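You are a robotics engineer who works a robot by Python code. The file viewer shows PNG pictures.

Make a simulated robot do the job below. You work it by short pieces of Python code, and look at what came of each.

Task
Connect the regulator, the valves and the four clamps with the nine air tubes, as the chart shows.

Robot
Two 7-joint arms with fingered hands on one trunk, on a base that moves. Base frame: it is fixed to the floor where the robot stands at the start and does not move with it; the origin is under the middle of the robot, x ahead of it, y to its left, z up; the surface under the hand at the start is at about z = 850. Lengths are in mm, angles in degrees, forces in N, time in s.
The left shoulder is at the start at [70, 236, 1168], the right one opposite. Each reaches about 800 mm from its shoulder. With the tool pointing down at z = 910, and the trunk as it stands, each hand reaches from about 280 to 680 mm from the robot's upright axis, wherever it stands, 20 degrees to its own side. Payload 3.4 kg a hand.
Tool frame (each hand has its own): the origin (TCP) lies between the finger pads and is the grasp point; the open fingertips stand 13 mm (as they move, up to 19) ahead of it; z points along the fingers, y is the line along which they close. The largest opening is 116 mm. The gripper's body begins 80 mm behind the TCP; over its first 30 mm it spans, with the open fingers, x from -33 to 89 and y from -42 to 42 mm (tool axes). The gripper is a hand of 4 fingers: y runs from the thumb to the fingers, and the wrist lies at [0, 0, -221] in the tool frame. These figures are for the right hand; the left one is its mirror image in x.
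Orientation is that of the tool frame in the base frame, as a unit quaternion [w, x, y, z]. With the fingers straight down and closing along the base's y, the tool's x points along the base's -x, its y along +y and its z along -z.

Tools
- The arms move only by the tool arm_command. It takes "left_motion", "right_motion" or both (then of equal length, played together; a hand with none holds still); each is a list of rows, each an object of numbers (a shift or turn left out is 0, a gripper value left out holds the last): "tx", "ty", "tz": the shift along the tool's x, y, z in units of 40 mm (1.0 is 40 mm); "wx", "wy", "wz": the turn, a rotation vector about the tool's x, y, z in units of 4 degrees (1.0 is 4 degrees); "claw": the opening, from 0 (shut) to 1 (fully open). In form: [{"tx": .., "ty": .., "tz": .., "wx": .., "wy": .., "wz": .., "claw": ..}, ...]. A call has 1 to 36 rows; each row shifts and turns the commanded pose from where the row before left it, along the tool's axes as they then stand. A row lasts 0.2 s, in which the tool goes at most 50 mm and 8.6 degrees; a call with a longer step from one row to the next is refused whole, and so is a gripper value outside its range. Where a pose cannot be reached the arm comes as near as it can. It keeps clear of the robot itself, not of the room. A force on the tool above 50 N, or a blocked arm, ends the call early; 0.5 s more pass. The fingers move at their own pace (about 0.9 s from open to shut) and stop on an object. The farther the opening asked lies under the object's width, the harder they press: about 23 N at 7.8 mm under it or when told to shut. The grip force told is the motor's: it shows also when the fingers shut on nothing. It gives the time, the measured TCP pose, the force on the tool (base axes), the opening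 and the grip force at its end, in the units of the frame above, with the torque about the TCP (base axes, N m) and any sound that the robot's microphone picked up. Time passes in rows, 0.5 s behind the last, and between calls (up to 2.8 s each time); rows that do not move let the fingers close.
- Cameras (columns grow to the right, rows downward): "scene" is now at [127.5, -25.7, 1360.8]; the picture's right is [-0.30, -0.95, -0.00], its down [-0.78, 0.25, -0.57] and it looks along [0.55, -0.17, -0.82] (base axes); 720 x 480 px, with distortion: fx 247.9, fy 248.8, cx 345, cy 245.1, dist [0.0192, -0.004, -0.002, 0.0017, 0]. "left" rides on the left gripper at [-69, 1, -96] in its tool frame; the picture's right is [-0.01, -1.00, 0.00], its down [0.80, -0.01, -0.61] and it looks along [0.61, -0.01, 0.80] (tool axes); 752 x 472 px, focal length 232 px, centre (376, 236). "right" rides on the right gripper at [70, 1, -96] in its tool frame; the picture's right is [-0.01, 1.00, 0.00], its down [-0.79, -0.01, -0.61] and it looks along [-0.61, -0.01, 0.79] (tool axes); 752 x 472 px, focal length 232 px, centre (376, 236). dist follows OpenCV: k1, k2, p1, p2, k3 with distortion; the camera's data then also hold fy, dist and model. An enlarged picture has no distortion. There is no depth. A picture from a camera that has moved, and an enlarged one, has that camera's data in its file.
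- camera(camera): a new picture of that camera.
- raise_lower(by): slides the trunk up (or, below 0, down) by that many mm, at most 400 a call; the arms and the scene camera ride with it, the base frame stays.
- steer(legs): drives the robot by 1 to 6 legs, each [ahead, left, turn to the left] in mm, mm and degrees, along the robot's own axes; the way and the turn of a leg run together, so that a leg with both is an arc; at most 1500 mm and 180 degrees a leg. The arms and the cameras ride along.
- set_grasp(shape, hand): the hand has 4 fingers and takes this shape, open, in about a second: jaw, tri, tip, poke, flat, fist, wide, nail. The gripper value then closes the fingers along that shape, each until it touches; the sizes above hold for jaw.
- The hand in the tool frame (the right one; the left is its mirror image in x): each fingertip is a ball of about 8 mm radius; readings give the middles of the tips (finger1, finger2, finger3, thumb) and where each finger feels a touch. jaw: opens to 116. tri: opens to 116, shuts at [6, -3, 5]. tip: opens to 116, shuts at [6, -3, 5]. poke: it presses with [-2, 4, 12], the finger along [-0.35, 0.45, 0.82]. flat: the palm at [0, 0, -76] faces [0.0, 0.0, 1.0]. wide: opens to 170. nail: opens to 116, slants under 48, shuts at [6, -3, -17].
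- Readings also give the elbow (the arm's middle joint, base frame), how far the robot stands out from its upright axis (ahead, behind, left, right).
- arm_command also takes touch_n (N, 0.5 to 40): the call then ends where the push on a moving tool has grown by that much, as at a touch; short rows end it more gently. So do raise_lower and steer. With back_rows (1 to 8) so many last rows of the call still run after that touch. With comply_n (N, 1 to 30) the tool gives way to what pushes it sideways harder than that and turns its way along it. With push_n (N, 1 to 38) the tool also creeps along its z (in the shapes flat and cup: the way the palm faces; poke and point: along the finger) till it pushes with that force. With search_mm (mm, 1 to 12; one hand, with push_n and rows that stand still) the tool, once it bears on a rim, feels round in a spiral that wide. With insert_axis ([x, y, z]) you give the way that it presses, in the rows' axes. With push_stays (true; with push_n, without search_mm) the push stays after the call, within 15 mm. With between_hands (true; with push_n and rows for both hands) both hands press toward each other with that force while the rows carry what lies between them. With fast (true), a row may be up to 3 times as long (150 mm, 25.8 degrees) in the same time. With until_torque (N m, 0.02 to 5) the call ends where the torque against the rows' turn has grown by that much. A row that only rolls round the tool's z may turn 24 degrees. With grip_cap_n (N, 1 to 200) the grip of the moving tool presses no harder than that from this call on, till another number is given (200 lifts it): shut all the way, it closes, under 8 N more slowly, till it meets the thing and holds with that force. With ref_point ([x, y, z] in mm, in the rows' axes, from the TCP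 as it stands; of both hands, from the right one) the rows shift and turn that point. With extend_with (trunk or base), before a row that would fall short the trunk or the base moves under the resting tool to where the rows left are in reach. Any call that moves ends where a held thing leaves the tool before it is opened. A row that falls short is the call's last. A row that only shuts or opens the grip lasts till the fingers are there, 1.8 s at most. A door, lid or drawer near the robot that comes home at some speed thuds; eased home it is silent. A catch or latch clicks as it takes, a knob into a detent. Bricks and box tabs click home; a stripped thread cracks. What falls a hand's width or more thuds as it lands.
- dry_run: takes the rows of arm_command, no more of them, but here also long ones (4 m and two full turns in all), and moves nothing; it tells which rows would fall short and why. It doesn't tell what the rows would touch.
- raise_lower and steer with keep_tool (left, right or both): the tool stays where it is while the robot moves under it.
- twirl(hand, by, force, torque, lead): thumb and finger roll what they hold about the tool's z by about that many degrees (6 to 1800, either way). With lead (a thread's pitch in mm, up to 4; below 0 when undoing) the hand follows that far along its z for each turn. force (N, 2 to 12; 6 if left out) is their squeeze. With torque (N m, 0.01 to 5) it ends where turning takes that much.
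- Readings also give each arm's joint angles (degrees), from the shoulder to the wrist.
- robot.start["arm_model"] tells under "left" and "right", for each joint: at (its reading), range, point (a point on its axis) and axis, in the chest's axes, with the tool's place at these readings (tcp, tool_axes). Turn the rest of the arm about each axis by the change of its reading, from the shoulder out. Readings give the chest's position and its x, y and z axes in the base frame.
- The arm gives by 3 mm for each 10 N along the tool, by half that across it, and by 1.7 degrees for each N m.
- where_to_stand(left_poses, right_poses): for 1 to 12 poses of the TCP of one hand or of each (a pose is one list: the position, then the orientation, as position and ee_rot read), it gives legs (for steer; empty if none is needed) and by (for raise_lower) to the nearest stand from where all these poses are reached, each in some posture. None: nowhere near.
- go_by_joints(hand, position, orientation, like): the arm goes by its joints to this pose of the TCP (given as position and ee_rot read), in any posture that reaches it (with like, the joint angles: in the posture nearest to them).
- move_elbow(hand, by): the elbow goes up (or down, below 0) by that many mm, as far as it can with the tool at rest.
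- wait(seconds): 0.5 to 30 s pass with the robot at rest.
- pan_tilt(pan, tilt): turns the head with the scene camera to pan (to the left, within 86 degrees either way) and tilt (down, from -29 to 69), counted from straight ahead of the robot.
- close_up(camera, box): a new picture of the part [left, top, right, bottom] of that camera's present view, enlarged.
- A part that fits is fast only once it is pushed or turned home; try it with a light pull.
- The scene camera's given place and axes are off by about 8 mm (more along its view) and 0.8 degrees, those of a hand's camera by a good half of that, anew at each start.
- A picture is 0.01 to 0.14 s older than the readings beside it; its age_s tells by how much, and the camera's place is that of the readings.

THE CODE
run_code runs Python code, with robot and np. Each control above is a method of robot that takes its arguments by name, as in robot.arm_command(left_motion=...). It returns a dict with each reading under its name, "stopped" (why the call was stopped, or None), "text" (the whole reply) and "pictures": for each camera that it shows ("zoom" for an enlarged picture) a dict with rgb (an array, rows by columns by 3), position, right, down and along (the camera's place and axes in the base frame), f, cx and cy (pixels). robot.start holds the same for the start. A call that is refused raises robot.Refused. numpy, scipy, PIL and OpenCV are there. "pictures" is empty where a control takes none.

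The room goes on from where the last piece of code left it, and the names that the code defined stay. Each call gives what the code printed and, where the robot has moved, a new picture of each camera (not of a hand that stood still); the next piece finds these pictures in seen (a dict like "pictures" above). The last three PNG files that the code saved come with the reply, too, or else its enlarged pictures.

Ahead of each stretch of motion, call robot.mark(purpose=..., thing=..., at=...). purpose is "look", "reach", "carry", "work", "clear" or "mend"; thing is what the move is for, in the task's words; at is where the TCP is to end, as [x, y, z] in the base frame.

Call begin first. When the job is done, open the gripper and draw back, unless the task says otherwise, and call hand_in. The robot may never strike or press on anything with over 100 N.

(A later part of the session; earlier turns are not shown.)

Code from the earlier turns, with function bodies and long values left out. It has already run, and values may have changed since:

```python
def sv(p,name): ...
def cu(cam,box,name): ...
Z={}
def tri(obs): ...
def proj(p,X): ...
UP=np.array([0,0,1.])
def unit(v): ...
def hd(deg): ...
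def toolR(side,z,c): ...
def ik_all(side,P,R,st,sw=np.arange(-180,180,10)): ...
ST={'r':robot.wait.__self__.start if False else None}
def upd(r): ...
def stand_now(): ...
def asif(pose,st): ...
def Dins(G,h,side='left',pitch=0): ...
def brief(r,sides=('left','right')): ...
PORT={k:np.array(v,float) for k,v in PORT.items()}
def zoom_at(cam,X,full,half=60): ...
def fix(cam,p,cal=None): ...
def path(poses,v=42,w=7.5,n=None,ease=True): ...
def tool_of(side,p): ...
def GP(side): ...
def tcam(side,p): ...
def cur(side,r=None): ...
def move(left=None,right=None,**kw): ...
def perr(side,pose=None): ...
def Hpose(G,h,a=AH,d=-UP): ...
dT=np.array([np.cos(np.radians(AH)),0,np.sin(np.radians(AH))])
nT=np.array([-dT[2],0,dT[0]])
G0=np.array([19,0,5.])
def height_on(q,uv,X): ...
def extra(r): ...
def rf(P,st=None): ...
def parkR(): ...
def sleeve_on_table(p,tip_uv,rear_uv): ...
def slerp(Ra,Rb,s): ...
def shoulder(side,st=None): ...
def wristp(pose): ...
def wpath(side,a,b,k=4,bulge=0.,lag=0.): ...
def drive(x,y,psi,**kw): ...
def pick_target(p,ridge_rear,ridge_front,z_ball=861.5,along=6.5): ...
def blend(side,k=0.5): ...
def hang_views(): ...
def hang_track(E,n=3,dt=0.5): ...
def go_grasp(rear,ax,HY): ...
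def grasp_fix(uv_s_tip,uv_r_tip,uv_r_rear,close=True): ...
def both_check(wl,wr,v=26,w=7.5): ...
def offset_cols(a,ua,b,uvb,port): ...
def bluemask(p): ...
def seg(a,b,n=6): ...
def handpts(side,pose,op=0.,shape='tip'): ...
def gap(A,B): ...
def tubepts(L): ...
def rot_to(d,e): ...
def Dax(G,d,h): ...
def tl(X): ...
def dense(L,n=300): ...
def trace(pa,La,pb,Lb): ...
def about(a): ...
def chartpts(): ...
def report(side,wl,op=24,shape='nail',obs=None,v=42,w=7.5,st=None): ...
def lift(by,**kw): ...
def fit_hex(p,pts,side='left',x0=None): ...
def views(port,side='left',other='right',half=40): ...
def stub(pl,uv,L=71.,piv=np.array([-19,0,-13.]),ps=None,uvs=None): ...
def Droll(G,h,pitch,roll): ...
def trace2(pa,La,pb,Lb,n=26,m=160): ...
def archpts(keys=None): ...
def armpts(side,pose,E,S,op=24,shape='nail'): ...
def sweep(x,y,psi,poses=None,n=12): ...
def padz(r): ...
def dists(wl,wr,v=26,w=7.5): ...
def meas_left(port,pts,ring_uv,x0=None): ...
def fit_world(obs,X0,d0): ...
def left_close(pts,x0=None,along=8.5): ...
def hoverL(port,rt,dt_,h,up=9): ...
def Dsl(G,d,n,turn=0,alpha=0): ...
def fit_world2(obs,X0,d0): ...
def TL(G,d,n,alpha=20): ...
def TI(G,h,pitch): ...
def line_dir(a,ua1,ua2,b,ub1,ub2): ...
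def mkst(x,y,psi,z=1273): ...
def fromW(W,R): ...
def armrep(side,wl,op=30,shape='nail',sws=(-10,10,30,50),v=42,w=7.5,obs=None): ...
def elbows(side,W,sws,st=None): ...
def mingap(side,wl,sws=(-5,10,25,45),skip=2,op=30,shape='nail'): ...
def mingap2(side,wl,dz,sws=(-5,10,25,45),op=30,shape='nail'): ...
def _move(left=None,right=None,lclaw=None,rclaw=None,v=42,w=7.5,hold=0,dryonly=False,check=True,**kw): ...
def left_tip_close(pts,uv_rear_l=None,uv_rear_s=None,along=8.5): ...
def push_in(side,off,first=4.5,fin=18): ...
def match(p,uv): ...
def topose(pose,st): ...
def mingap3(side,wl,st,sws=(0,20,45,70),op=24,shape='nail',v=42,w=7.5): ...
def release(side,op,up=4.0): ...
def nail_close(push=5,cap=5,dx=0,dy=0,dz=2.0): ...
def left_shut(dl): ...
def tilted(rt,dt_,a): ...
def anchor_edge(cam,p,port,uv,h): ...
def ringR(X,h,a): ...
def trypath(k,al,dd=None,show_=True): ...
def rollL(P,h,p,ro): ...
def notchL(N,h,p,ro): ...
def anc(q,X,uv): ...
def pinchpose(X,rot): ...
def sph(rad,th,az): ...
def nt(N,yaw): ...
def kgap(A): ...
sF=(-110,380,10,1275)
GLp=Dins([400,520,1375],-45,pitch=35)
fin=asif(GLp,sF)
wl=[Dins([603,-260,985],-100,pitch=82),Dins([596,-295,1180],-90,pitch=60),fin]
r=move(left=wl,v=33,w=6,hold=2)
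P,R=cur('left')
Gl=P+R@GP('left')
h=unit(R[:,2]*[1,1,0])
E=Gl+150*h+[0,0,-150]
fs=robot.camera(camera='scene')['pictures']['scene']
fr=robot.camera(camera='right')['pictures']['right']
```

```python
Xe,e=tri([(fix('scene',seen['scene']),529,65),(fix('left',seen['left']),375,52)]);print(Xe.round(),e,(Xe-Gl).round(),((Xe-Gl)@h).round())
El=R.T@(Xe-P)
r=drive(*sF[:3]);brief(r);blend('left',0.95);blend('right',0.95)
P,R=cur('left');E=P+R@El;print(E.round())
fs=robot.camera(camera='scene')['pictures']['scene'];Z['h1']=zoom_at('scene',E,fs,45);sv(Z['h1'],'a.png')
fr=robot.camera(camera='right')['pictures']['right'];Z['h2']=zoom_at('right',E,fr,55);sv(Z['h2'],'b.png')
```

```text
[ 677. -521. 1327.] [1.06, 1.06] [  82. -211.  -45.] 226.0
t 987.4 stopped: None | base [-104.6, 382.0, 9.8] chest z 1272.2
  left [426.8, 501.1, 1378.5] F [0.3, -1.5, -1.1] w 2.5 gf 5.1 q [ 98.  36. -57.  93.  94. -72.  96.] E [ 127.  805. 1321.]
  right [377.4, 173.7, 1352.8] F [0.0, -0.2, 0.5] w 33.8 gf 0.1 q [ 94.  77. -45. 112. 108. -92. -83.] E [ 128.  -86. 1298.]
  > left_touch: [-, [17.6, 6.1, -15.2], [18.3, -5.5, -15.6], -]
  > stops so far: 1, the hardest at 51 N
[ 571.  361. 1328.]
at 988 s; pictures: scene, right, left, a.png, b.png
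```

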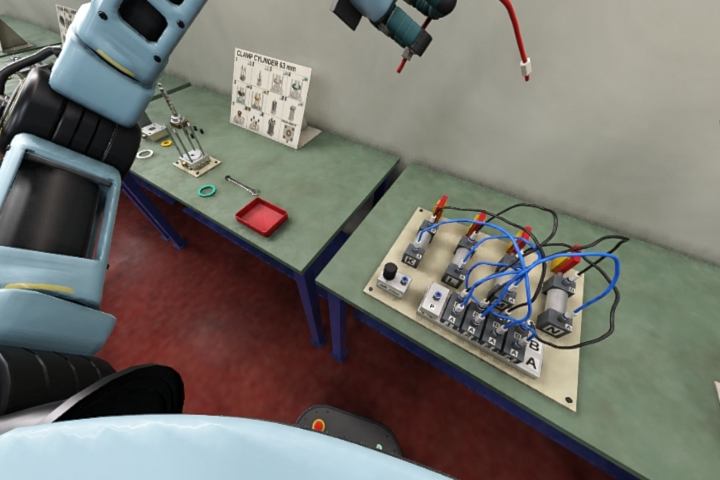

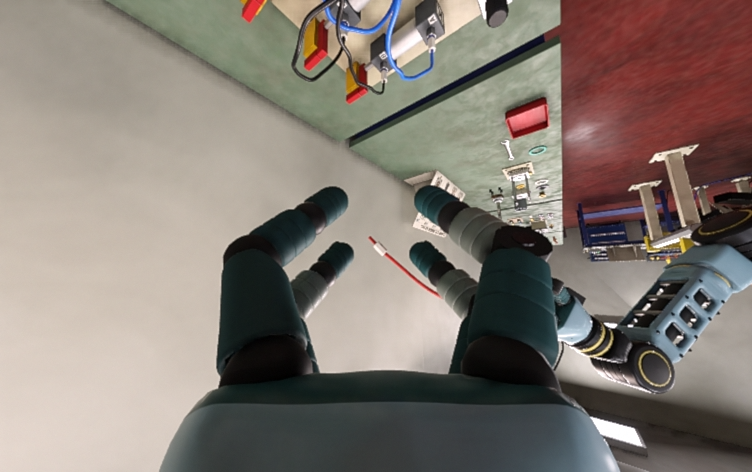

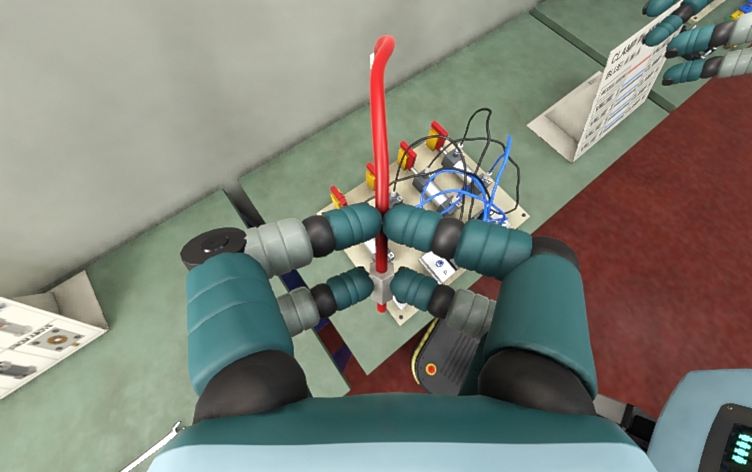

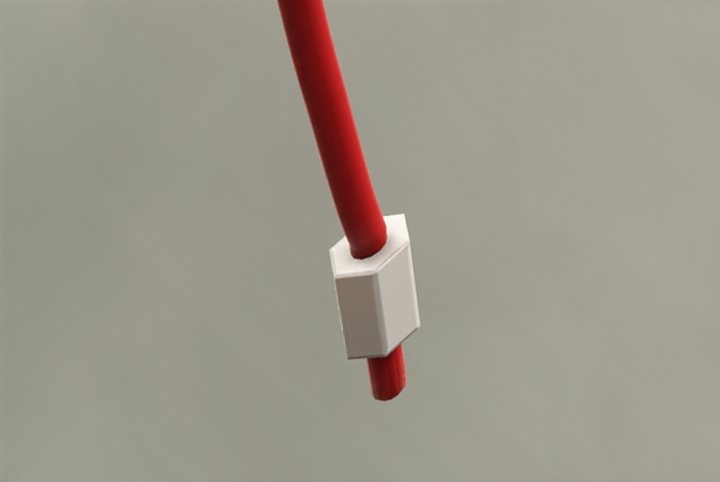

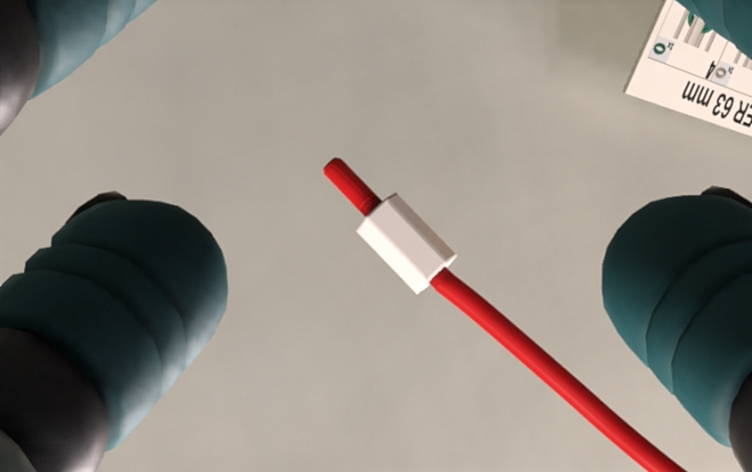

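```python
a,b=fix('scene',Z['h1']),fix('right',Z['h2'])
rear,e1=tri([(a,369,243),(b,438,274)]);tip,e2=tri([(a,387,391),(b,332,163)]);ax=unit(tip-rear);Gl=P+R@GP('left');print(rear.round(),e1,e2,ax.round(2),np.degrees(np.arccos(-ax[2])).round(),(rear-Gl).round(),np.linalg.norm((rear-Gl)[:2]).round())
Lh=Dins([400,535,1350],-90,pitch=58);Ee=np.array([400,535-205,1350-115.]);de=np.array([0,-0.53,-0.85])
Hg=Hpose(Ee,78,d=de);Hs=(Hg[0]-40*Hg[1][:,2]-50*hd(78),Hpose(Ee,70,d=unit(de-0.5*UP))[1])
for nm,side,p in (('left','left',Lh),('grasp','right',Hg),('standoff','right',Hs),('regrip','left',TL([400,556,1190],[0,0.7,-0.7],hd(-90),25))):
    sol=[o for o in ik_all(side,*p,stand_now(),np.array([45,70,95,120])) if o[1][5]<0]
    print(nm,p[0].round(),'W',round(np.linalg.norm(wristp(p)-shoulder(side))),[(int(o[0]),o[1][4:].round().astype(int).tolist(),int(gap(armpts(side,p,o[2],o[4],22,'tip'),archpts()))) for o in sol])
move(left=[Lh],right=[Hs,Hg],v=25,w=6,dryonly=True);both_check([Lh],[Hs])
```

```text
[ 560.  368. 1333.] [0.29, 0.29] [0.48, 0.48] [ 0.48 -0.47 -0.74] 42.0 [ 151. -151.  -40.] 214.0
left [ 400.  510. 1345.] W 543 [(70, [114, -106, 41], 295), (95, [136, -97, 35], 295), (120, [158, -91, 26], 295)]
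grasp [ 403.  348. 1243.] W 435 [(70, [89, -110, -99], 131), (95, [106, -93, -101], 131), (95, [106, -93, -101], 131), (120, [125, -77, -108], 131), (120, [125, -77, -108], 131)]
standoff [ 386.  292. 1282.] W 396 [(70, [98, -103, -94], 162), (95, [114, -84, -99], 162), (95, [114, -84, -99], 162), (120, [133, -69, -109], 162), (120, [133, -69, -109], 162)]
regrip [ 400.  540. 1201.] W 496 [(70, [99, -102, 43], 198), (95, [119, -88, 38], 198), (120, [141, -77, 29], 198)]
10 rows; every row is in reach
ends apart max 357 hands apart min 182
at 988 s; pictures: scene
```

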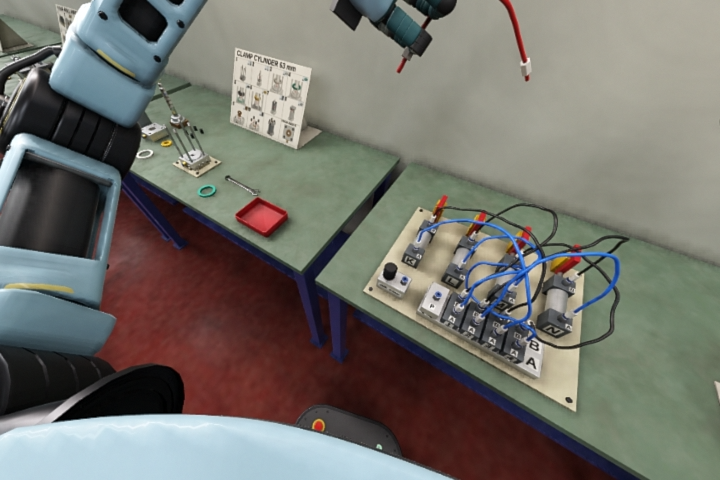

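```python
Lh=Dins([385,535,1338],-90,pitch=58);Ee=np.array([385,332,1225.])
Hg=Hpose(Ee,78,d=de);Hs=(Hg[0]-40*Hg[1][:,2]-55*hd(78),Hpose(Ee,72,d=unit(de-0.5*UP))[1])
robot.mark(purpose='reach',thing='free end of the red tube',at=[float(x) for x in Hg[0].round()])
r=move(left=[Lh],right=[Hs],v=22,w=5);blend('right',0.9);blend('left',0.9);brief(r)
upd(robot.wait(seconds=1.0));hang_track(Ee,n=1)
```

```text
t 990.7 stopped: None | base [-104.6, 382.0, 9.8] chest z 1272.7
  left [385.0, 508.4, 1332.6] F [1.2, 0.0, -0.2] w 2.4 gf 4.7 q [ 101.   21.  -57.   64.  110. -106.   47.] E [ 163.  736. 1339.]
  right [370.0, 289.0, 1272.7] F [0.9, 0.6, 0.4] w 33.8 gf 0.1 q [  94.   52.  -55.  110.  100. -102.  -93.] E [ 219.  -10. 1301.]
  > left_touch: [-, [19.1, 5.3, -15.2], [18.0, -6.2, -14.6], -]
  > left joints allow a turn about the tool's z of: [220.0, -130.0]
  > right joints allow a turn about the tool's z of: [270.0, -80.0]
  > stops so far: 1, the hardest at 51 N
991.8 [485. 205.]
at 992 s; pictures: scene, right, left, a.png, b.png
```

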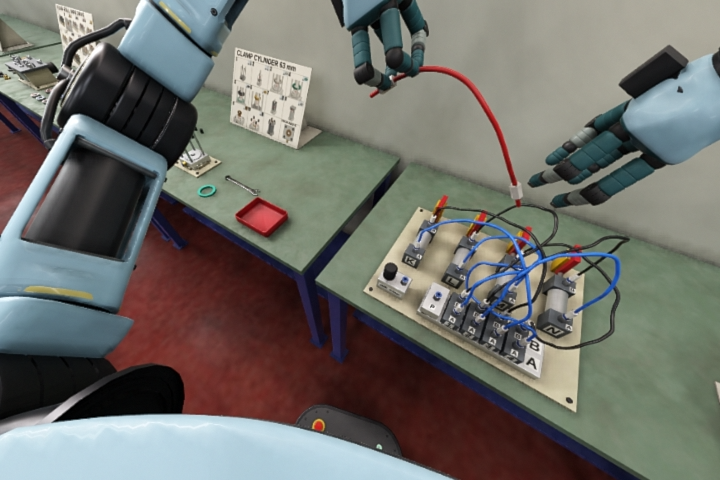

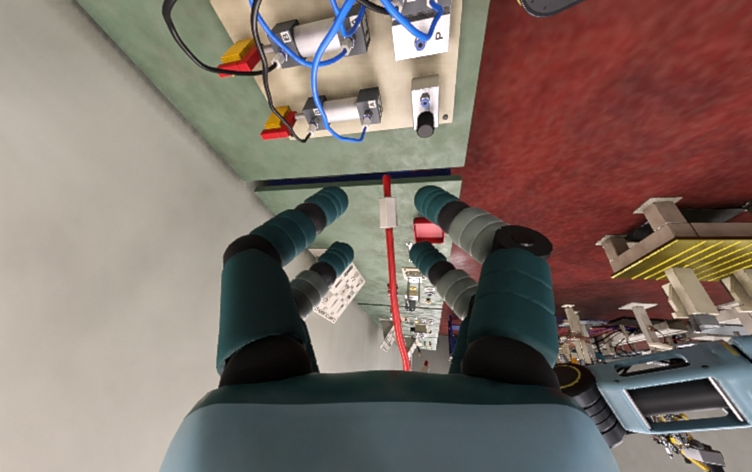

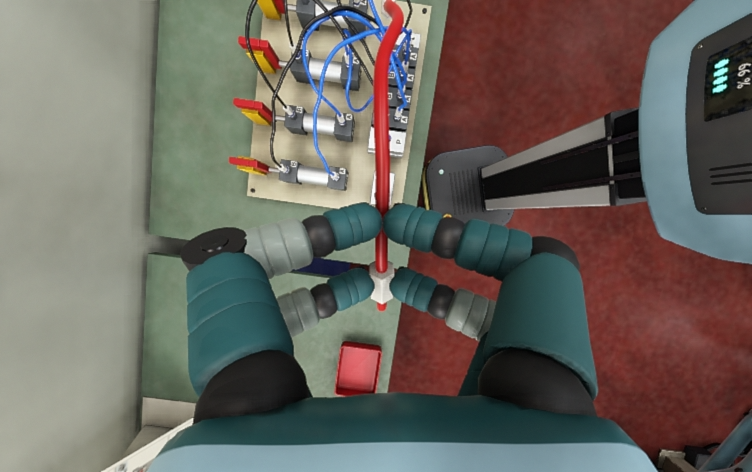

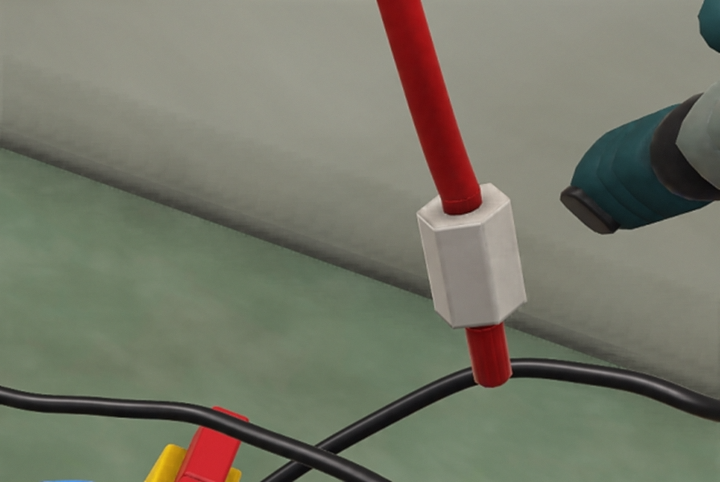

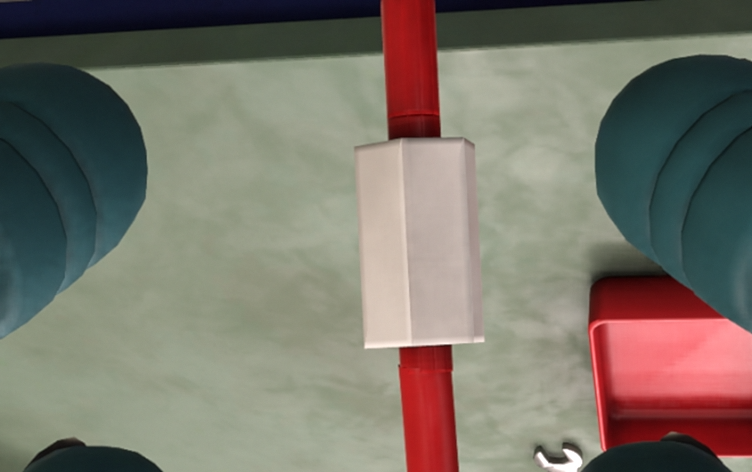

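```python
a,b=fix('scene',Z['h1']),fix('right',Z['h2'])
X0,e=tri([(a,464,207),(b,424,345)]);print(X0,e)
oa=[(a,0,0,483,224),(a,0,1,511,200),(a,0,2,491,183),(a,0,5,436,231),(a,0,4,417,213),(a,22,0,497,323),(a,22,1,527,299),(a,22,5,452,326),(a,22,4,434,309)]
X,d,cs=fit_world2(oa+[(b,0,None,424,345),(b,22,None,415,143)],X0,de)
for cc in cs:
    n=-cc;Hq=Hpose(X,np.degrees(np.arctan2(n[1],n[0])),d=d);print(cc.round(2),proj(b,X+6.93*cc).round(),proj(b,X+22*d+6.93*cc).round())
def HposeN(G,d,n,a=48):
    d=unit(d);n=unit(n-d*(n@d));s,c=np.sin(np.radians(a)),np.cos(np.radians(a));R=toolR('right',s*d+c*n,c*d-s*n);return np.array(G,float)-R@np.array([19.,0,5]),R
for i,cc in enumerate(cs):
    if cc[1]<0:
        Hq=HposeN(X+7.5*d,d,-cc);z=Hq[1][:,2];print(i,'z',z.round(2),'y',Hq[1][:,1].round(2),[(int(o[0]),o[1][4:].round().astype(int).tolist()) for o in ik_all('right',*Hq,stand_now(),np.array([70,95,120])) if o[1][5]<0])
P,R=cur('right');print((R.T@(X-P)).round(1))
```

```text
[ 378.15  325.66 1241.28] [0.54, 0.54]
rear [ 378.3  325.8 1241.5] dir [-0.03 -0.55 -0.83] tilt 33.6 az -93.0 rms 3.5
[-0.9  -0.36  0.26] [468. 349.] [457. 142.]
[-0.07 -0.83  0.55] [406. 352.] [395. 143.]
[ 0.83 -0.48  0.29] [360. 355.] [348. 152.]
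[ 0.9   0.36 -0.26] [375. 354.] [364. 159.]
[ 0.07  0.83 -0.55] [434. 351.] [423. 158.]
[-0.83  0.48 -0.29] [480. 348.] [470. 149.]
0 z [ 0.58 -0.17 -0.8 ] y [-0.44  0.75 -0.49] [(95, [75, -111, -43]), (120, [91, -91, -41])]
1 z [ 0.02  0.15 -0.99] y [-1.    0.07 -0.01] [(70, [96, -113, -104]), (95, [113, -97, -109]), (95, [113, -97, -109]), (120, [132, -82, -118]), (120, [132, -82, -118])]
2 z [-0.58 -0.09 -0.81] y [-0.56 -0.68  0.47] []
[-23.5   7.1  42.3]
at 992 s; pictures: none, as the robot has not moved
```

```python
g=HposeN(X+7.5*d,d,-cs[1]);g=(g[0]+g[1]@np.array([0,-1.8,0]),g[1]);wr=[(g[0]-g[1]@np.array([-18,0,30.]),g[1]),g]
print([(p[1].T@(X-p[0])).round().tolist() for p in path([cur('right')]+wr,16,6)])
r=move(right=wr,v=16,w=6,hold=1,lclaw=None);brief(r,['right']);perr('right')
fs=robot.camera(camera='scene')['pictures']['scene']
Z['h1']=zoom_at('scene',X+15*d,fs,45);sv(Z['h1'],'a.png');Z['h2']=cu('right',[316,130,446,260],'b.png')
```

```text
[[-24.0, 7.0, 42.0], [-21.0, 6.0, 40.0], [-16.0, 4.0, 36.0], [-10.0, 3.0, 33.0], [-4.0, 2.0, 29.0], [5.0, 2.0, 19.0], [11.0, 2.0, 5.0], [14.0, 2.0, -1.0]]
t 994.8 stopped: None | base [-104.6, 382.0, 9.8] chest z 1272.4
  right [381.3, 338.6, 1242.7] F [0.4, 0.4, 0.3] w 33.8 gf 0.0 q [ 107.   37.  -79.   93.  107. -103. -106.] E [ 247.   49. 1347.]
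  > left_touch: [-, [17.9, 6.0, -15.0], [18.0, -5.6, -15.4], -]
  > right joints allow a turn about the tool's z of: [300.0, -60.0]
  > stops so far: 1, the hardest at 51 N
  err right [ 0.3 -1.  -0.3] [-0.3 -0.2  0.1]
at 995 s; pictures: scene, right, a.png, b.png
```

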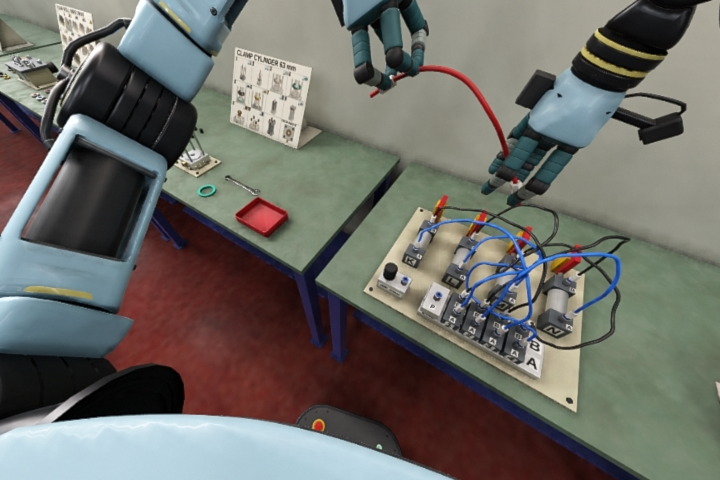

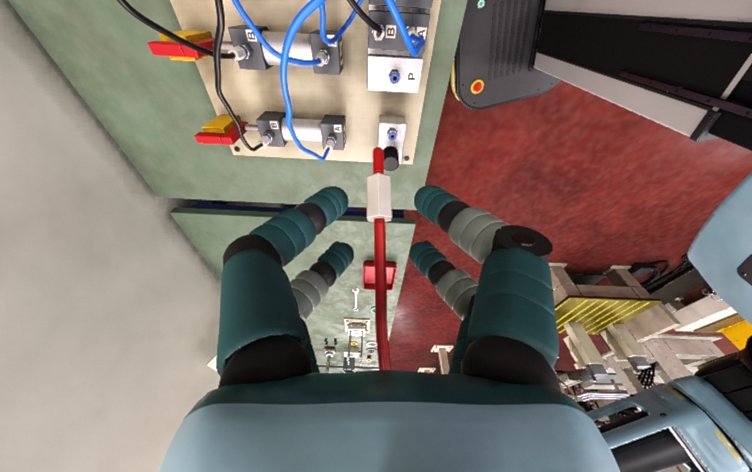

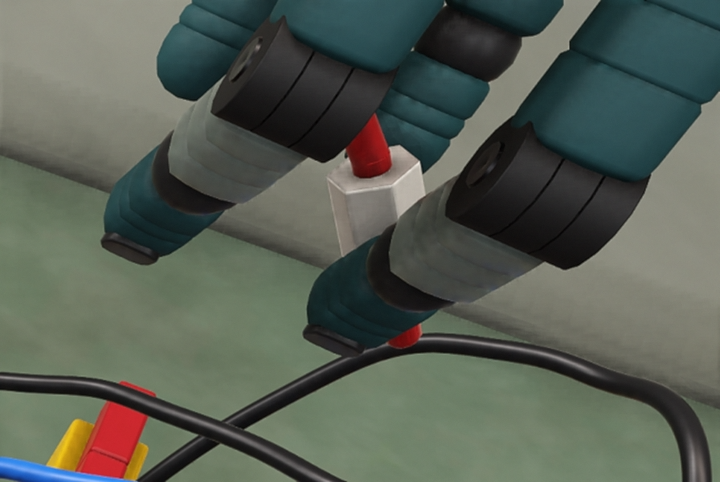

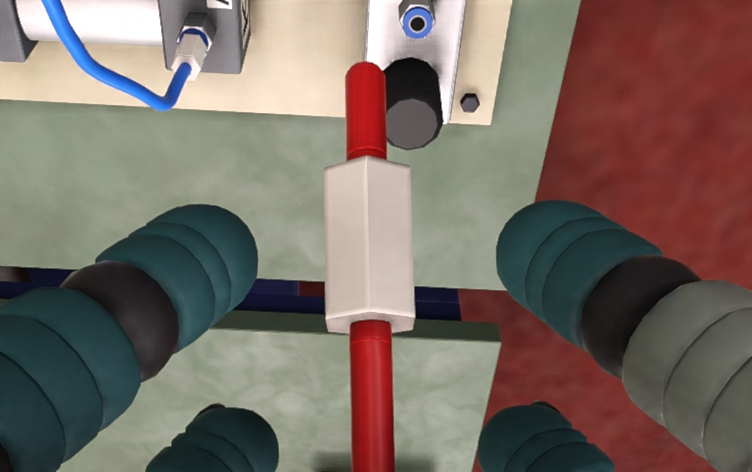

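```python
a,b=fix('scene',Z['h1']),fix('right',Z['h2']);P,R=tool_of('right',Z['h2'])
re_,e1=tri([(a,377,171),(b,370.5,324)]);tp_,e2=tri([(a,405,340),(b,365,64)])
rT=R.T@(re_-P);tT=R.T@(tp_-P);print(rT.round(1),tT.round(1),e1,e2,np.linalg.norm(tT-rT).round(1),'ahead',((rT-G0)@nT).round(1),((tT-G0)@nT).round(1),'along',((rT-G0)@dT).round(1))
# the right fingertips as the scene camera sees them, as a check of that camera against the hand
for t in ST['r']['right_fingertips']: print(t,proj(a,P+R@np.array(t)).round())
t=tcam('right',Z['h2']);print('by width',round(12*t['f']/(414-326.5),1),'ball depth',round((G0-t['position'])@t['along'],1),'rear depth',round((rT-t['position'])@t['along'],1))
```

```text
[11.6  0.6 -1.4] [37.8 -0.  27.5] [0.23, 0.23] [0.87, 0.87] 38.9 ahead 1.2 1.0 along -9.7
[19.1, 24.3, 3.3] [383. 289.]
[-18.0, 24.6, 5.1] [170. 205.]
[-18.8, -24.9, 4.3] [217.  48.]
[18.8, -25.6, 5.1] [409. 134.]
by width 115.4 ball depth 117.8 rear depth 117.2
at 995 s; pictures: none, as the robot has not moved
```

```python
blend('right',0.9);P,R=cur('right');dl=np.array([0,-1.2,0])+1.6*nT-1.7*dT;print(dl)
r=move(right=[(P+R@dl,R)],check=False,rclaw=24)
r=upd(robot.arm_command(right_motion=[{"claw":0.0},{"tz":0}],grip_cap_n=7));print(r['right_grip_width'],r['right_grip_force'],r.get('right_touch'),r['right_fingertips'])
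Z['h3']=cu('right',[316,130,446,260],'a.png')
t=r.get('right_touch')
if t and t[0] and t[3] and abs((np.array(t[0])+t[3]-2*G0)@nT/2)<2.5:
    r=upd(robot.arm_command(right_motion=[{"claw":0.0},{"tz":0}],grip_cap_n=200));brief(r,['right'])
    Z['h2']=cu('right',[316,130,446,260],'b.png')
```

```text
[-2.33 -1.2  -0.19]
6.0 6.8 [[18.8, 6.0, 3.2], None, None, [18.7, -8.2, 4.1]] [[18.4, 10.9, 3.7], [-19.6, 5.7, 4.9], [-18.4, -5.4, 5.3], [17.5, -13.5, 4.6]]
t 998.5 stopped: None | base [-104.6, 382.0, 9.8] chest z 1271.7
  right [383.1, 340.5, 1243.0] F [-0.7, 0.0, -1.4] w 6.9 gf 10.1 q [ 108.   37.  -78.   92.  107. -103. -107.] E [ 248.   53. 1346.]
  > left_touch: [-, [18.2, 6.6, -15.0], [18.1, -5.4, -14.0], -]
  > right_touch: [[19.8, 5.8, 2.7], -, -, [20.1, -8.7, 2.2]]
  > right joints allow a turn about the tool's z of: [300.0, -60.0]
  > stops so far: 1, the hardest at 51 N
at 999 s; pictures: scene, right, a.png, b.png
```

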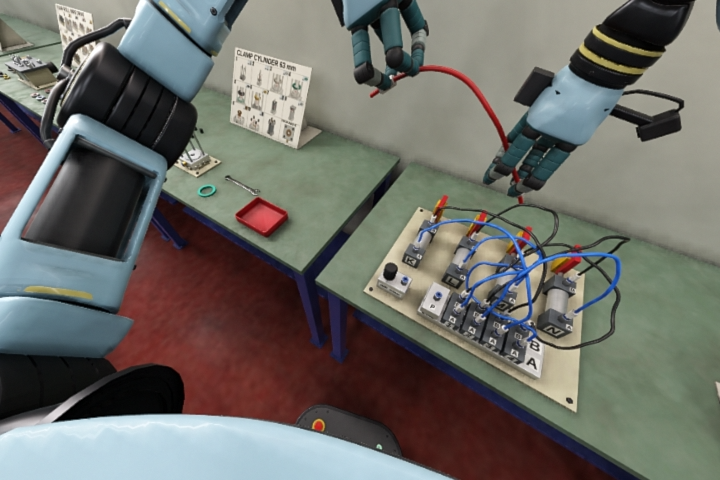

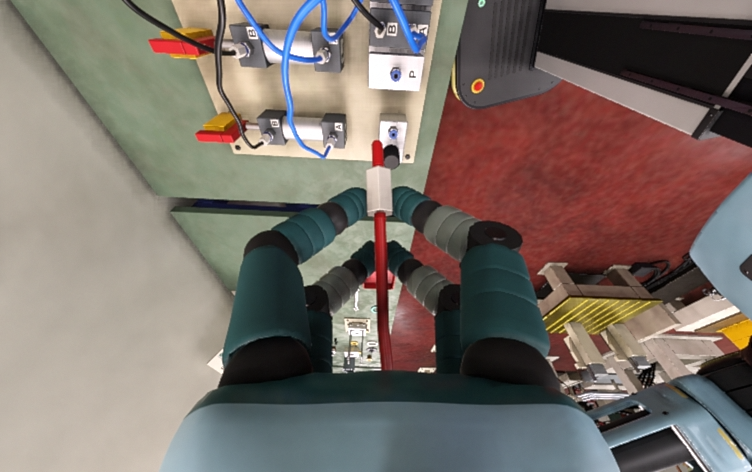

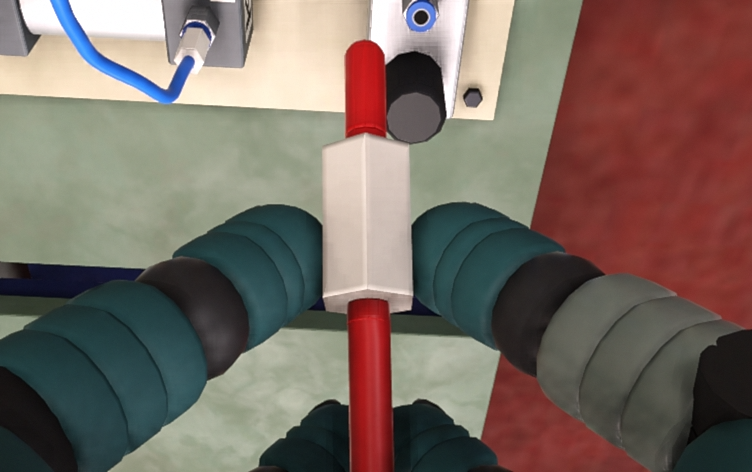

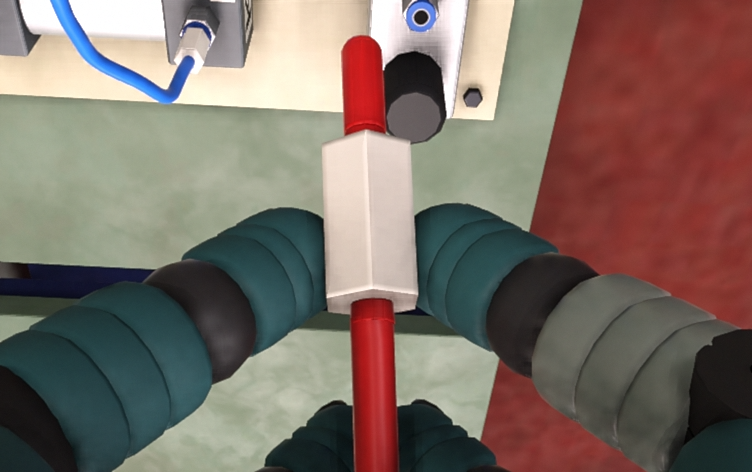

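```python
Z['h2']=cu('right',[316,130,446,260],'b.png')
```

```text
at 999 s; pictures: b.png
```

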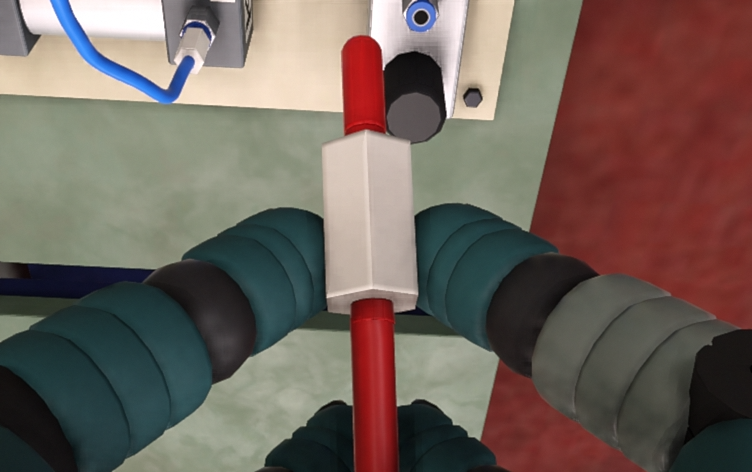

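```python
robot.mark(purpose='mend',thing='free end of the red tube: centre the pinch',at=[383,337,1240])
P,R=cur('right');r=upd(robot.arm_command(right_motion=[{"claw":20/116}]))
dl=-4.0*nT+1.8*dT;r=move(right=[(P+R@dl,R)],check=False,hold=2)
Z['h3']=cu('right',[316,130,446,260],'c.png')
r=upd(robot.arm_command(right_motion=[{"claw":0.0},{"tz":0}],grip_cap_n=7));print(r['right_grip_width'],r['right_grip_force'],r.get('right_touch'),r['right_fingertips'])
Z['h3']=cu('right',[316,130,446,260],'a.png')
t=r.get('right_touch')
if t and t[0] and t[3] and abs((np.array(t[0])+t[3]-2*G0)@nT/2)<2.5:
    r=upd(robot.arm_command(right_motion=[{"claw":0.0},{"tz":0}],grip_cap_n=200));brief(r,['right']);print(r['right_fingertips'])
    Z['h2']=cu('right',[316,130,446,260],'b.png')
```

```text
7.1 2.9 [[17.1, 6.7, 6.0], None, None, [15.6, -7.7, 6.9]] [[18.8, 12.4, 3.7], [-18.1, 5.9, 3.3], [-19.1, -6.7, 4.2], [18.4, -13.3, 3.1]]
at 1002 s; pictures: scene, right, c.png, a.png
```

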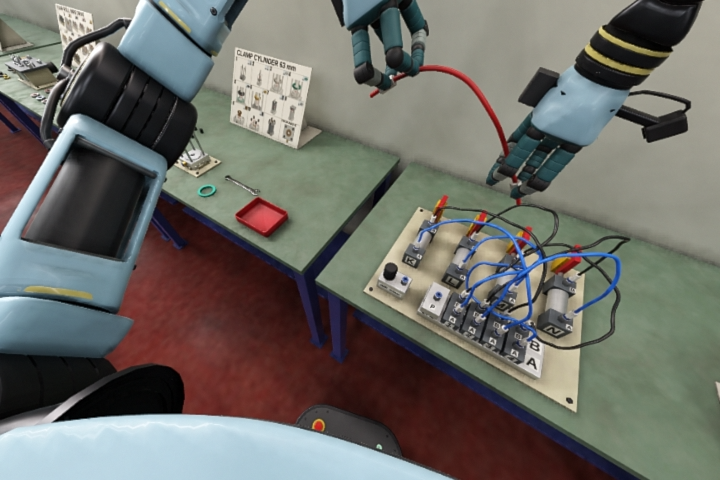

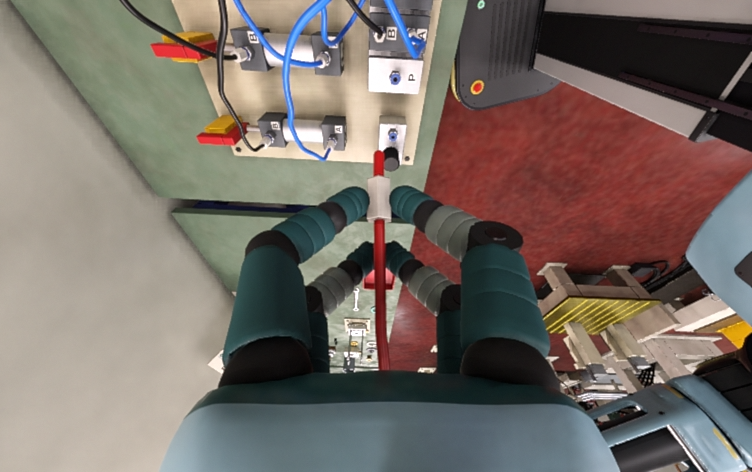

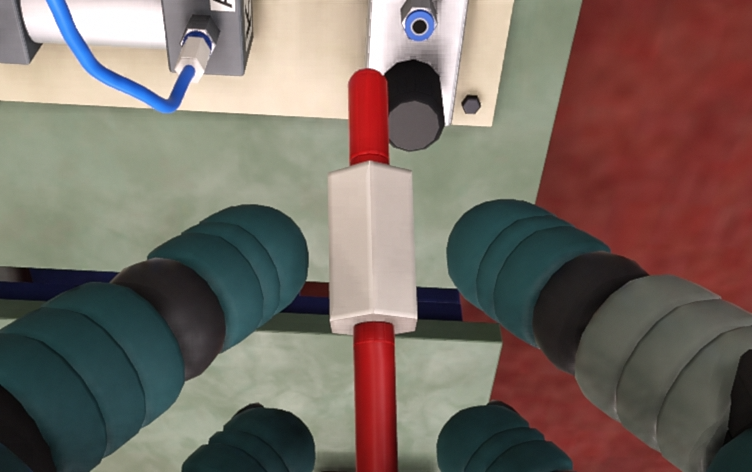

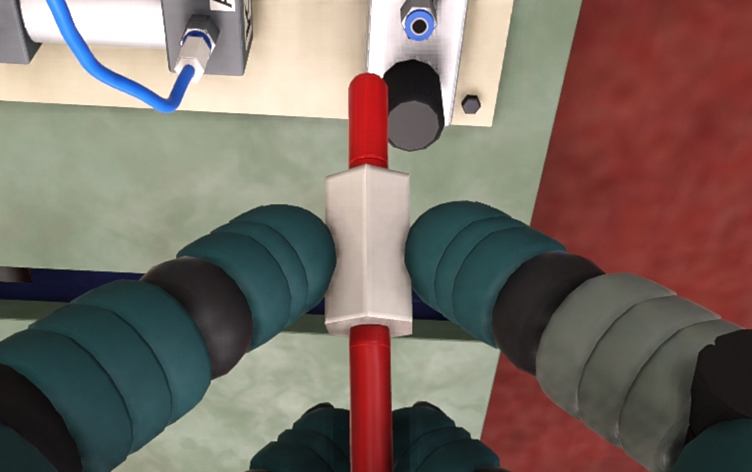

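```python
P,R=cur('right');r=upd(robot.arm_command(right_motion=[{"claw":18/116}]))
dl=2.4*nT-0.5*dT;r=move(right=[(P+R@dl,R)],check=False,hold=1)
r=upd(robot.arm_command(right_motion=[{"claw":0.0},{"tz":0}],grip_cap_n=7));print(r['right_grip_width'],r['right_grip_force'],r.get('right_touch'),r['right_fingertips'])
Z['h3']=cu('right',[316,130,446,260],'a.png')
t=r.get('right_touch');print((np.array(t[0])+t[3]-2*G0)@nT/2 if t and t[0] and t[3] else None)
if t and t[0] and t[3] and abs((np.array(t[0])+t[3]-2*G0)@nT/2)<2.5:
    r=upd(robot.arm_command(right_motion=[{"claw":0.0},{"tz":0}],grip_cap_n=200));brief(r,['right']);print(r['right_fingertips'])
    Z['h2']=cu('right',[316,130,446,260],'b.png')
```

```text
8.7 7.2 [[19.5, 6.6, 4.2], None, None, [18.1, -7.4, 3.3]] [[18.7, 11.7, 5.3], [-19.0, 6.5, 4.5], [-19.6, -7.0, 4.8], [18.3, -13.7, 4.8]]
-0.6877842928530945
t 1005.3 stopped: None | base [-104.6, 382.0, 9.8] chest z 1271.7
  right [381.9, 339.3, 1242.8] F [0.1, 0.3, 0.0] w 8.4 gf 23.0 q [ 107.   37.  -78.   92.  107. -103. -106.] E [ 249.   55. 1347.]
  > left_touch: [-, [18.4, 4.9, -15.3], [18.8, -5.6, -15.1], -]
  > right_touch: [[20.5, 6.2, 2.7], -, -, [17.8, -7.9, 3.9]]
  > right joints allow a turn about the tool's z of: [300.0, -60.0]
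  > stops so far: 1, the hardest at 51 N
[[19.0, 10.9, 3.8], [-18.9, 4.9, 2.7], [-18.8, -5.9, 3.1], [17.6, -12.0, 3.0]]
at 1005 s; pictures: scene, a.png, b.png
```

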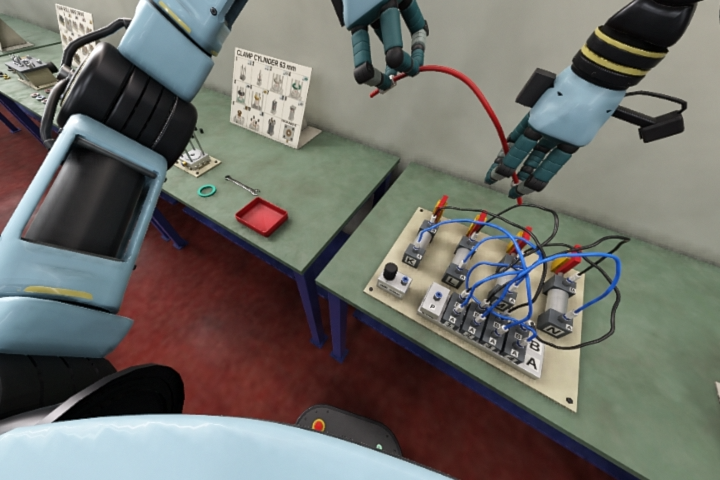

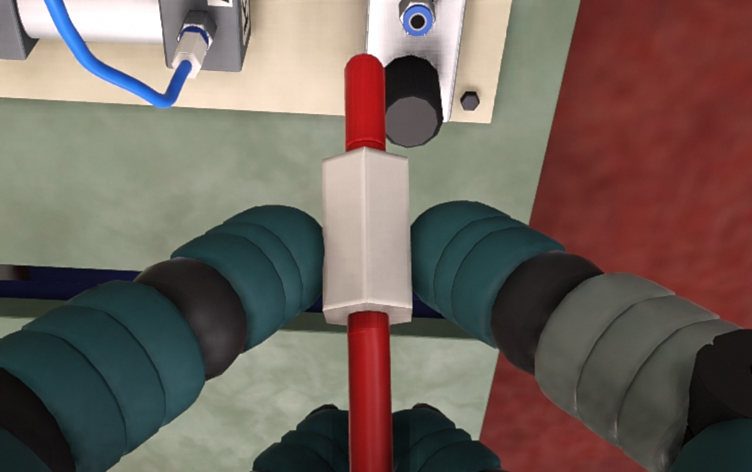

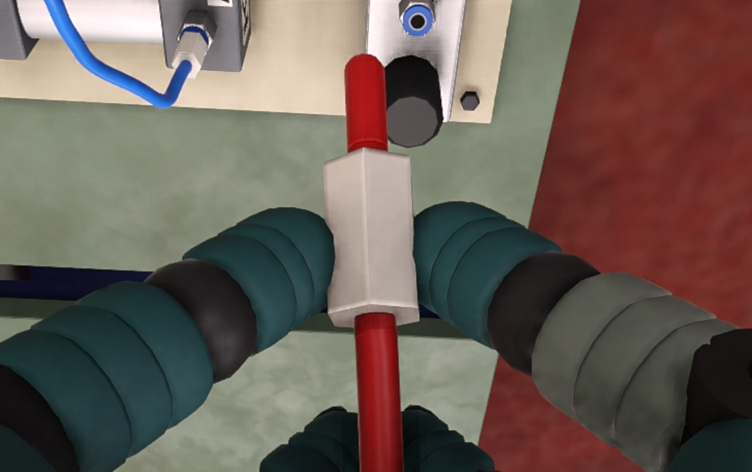

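```python
wl=[Dins([385,545,1285],-90,pitch=54),Dins([385,541,1224],-90,pitch=50)]
robot.mark(purpose='reach',thing='other sleeve of the red tube, for a fingertip grip',at=[385,535,1235])
r=move(left=wl,v=22,w=6);brief(r,['left'])
upd(robot.set_grasp(shape='tip',hand='left'));r=upd(robot.wait(seconds=1.0));blend('left',0.9);print(r.get('right_touch'),r['right_grip_force'])
Z['l']=cu('left',[316,215,446,335],'a.png')
fs=robot.camera(camera='scene')['pictures']['scene'];Z['s']=zoom_at('scene',[385,540,1222],fs,45);sv(Z['s'],'b.png')
```

```text
t 1007.4 stopped: None | base [-104.6, 382.0, 9.8] chest z 1271.3
  left [384.3, 515.4, 1223.9] F [0.3, 0.4, -0.4] w 2.2 gf 5.4 q [ 83.  32. -57.  82. 110. -92.  44.] E [ 142.  788. 1259.]
  > left_touch: [-, [18.3, 5.7, -15.3], [19.5, -6.3, -14.8], -]
  > right_touch: [[18.9, 6.4, 3.3], -, -, [17.3, -7.9, 5.2]]
  > left joints allow a turn about the tool's z of: [210.0, -130.0]
  > stops so far: 1, the hardest at 51 N
[[18.3, 5.6, 3.4], None, None, [16.7, -8.4, 5.1]] 23.0
at 1010 s; pictures: scene, left, a.png, b.png
```

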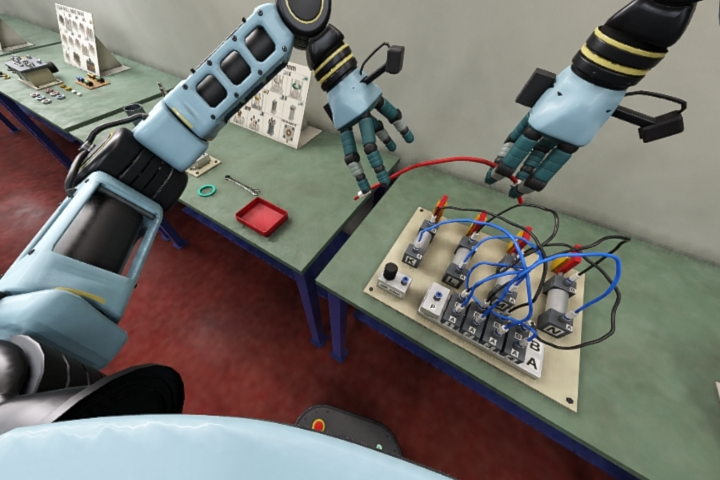

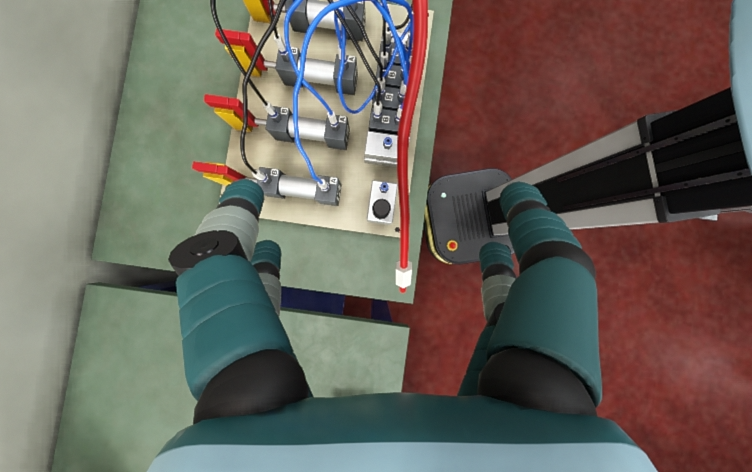

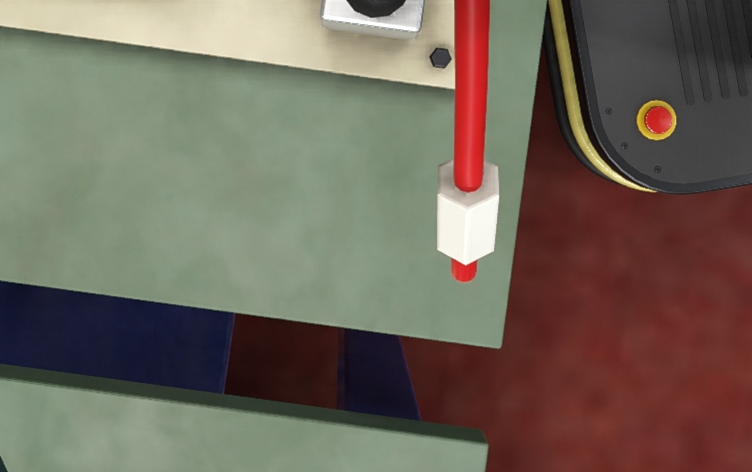

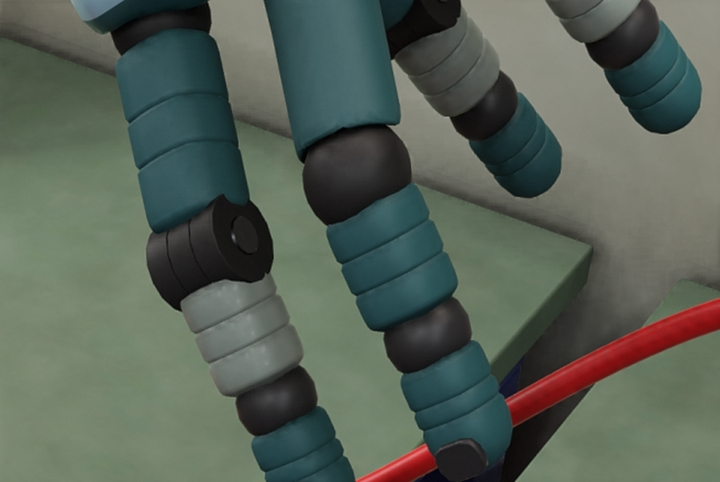

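```python
Z['l']=cu('left',[380,255,430,300],'a.png')
Z['s']=cu('scene',[345,175,385,210],'b.png')
```

```text
at 1011 s; pictures: a.png, b.png
```

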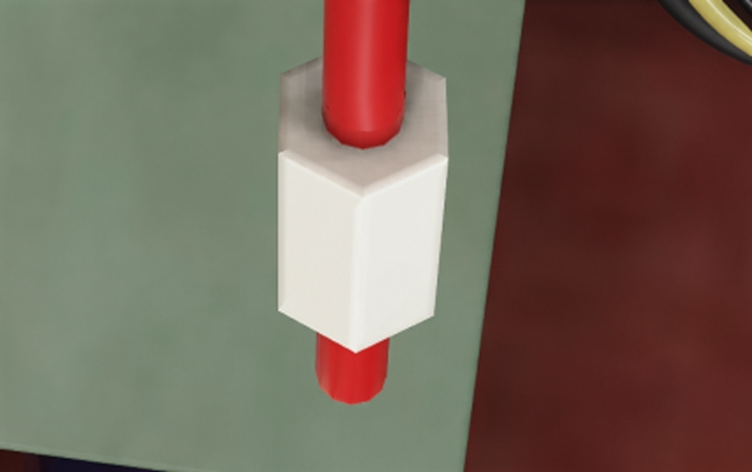

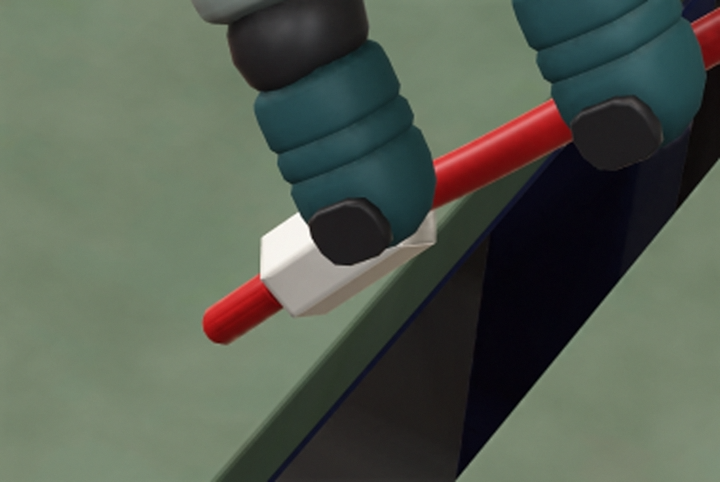

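```python
sv(robot.camera(camera='scene')['pictures']['scene'],'s.png')
sv(robot.camera(camera='left')['pictures']['left'],'l.png')
sv(robot.camera(camera='right')['pictures']['right'],'r.png')
```

```text
at 1011 s; pictures: s.png, l.png, r.png
```

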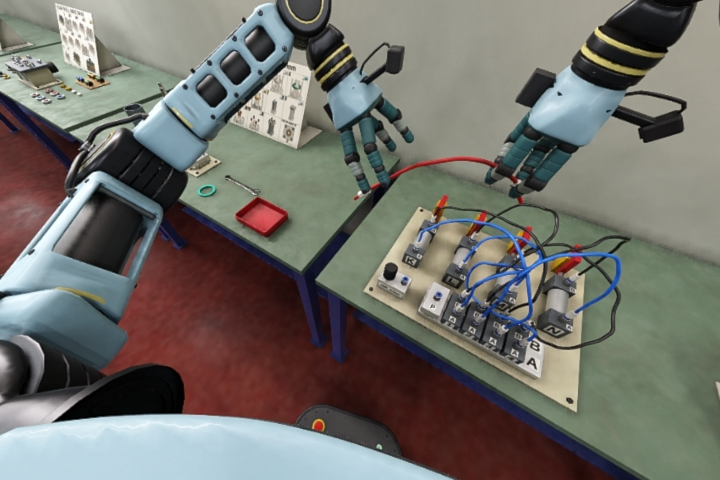

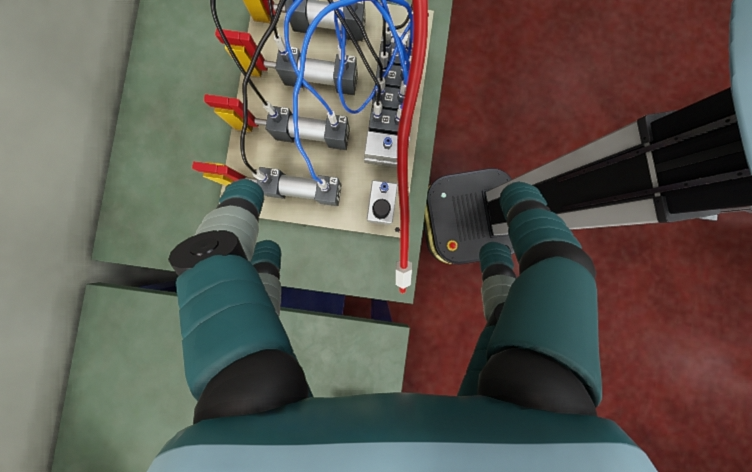

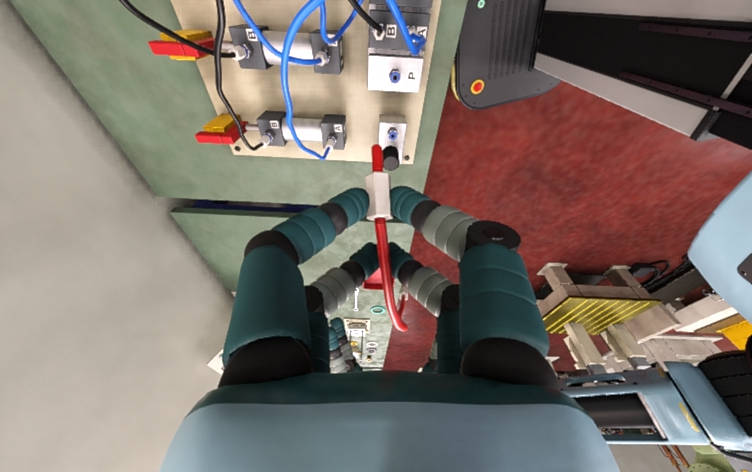

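```python
Z['l']=cu('left',[380,255,430,300],'a.png')
Z['s']=cu('scene',[345,170,405,210],'b.png')
print(Z['l']['rgb'].shape,Z['s']['rgb'].shape)
print(cur('left'),cur('right'))
```

```text
(472, 752, 3) (482, 720, 3)
(array([ 384.37,  515.39, 1223.99]), array([[-0.  ,  1.  , -0.  ],
       [ 0.77, -0.  , -0.64],
       [-0.64, -0.  , -0.77]])) (array([ 382.48,  338.84, 1243.08]), array([[-0.07, -1.  ,  0.03],
       [-0.99,  0.07,  0.14],
       [-0.14, -0.02, -0.99]]))
at 1011 s; pictures: a.png, b.png
```

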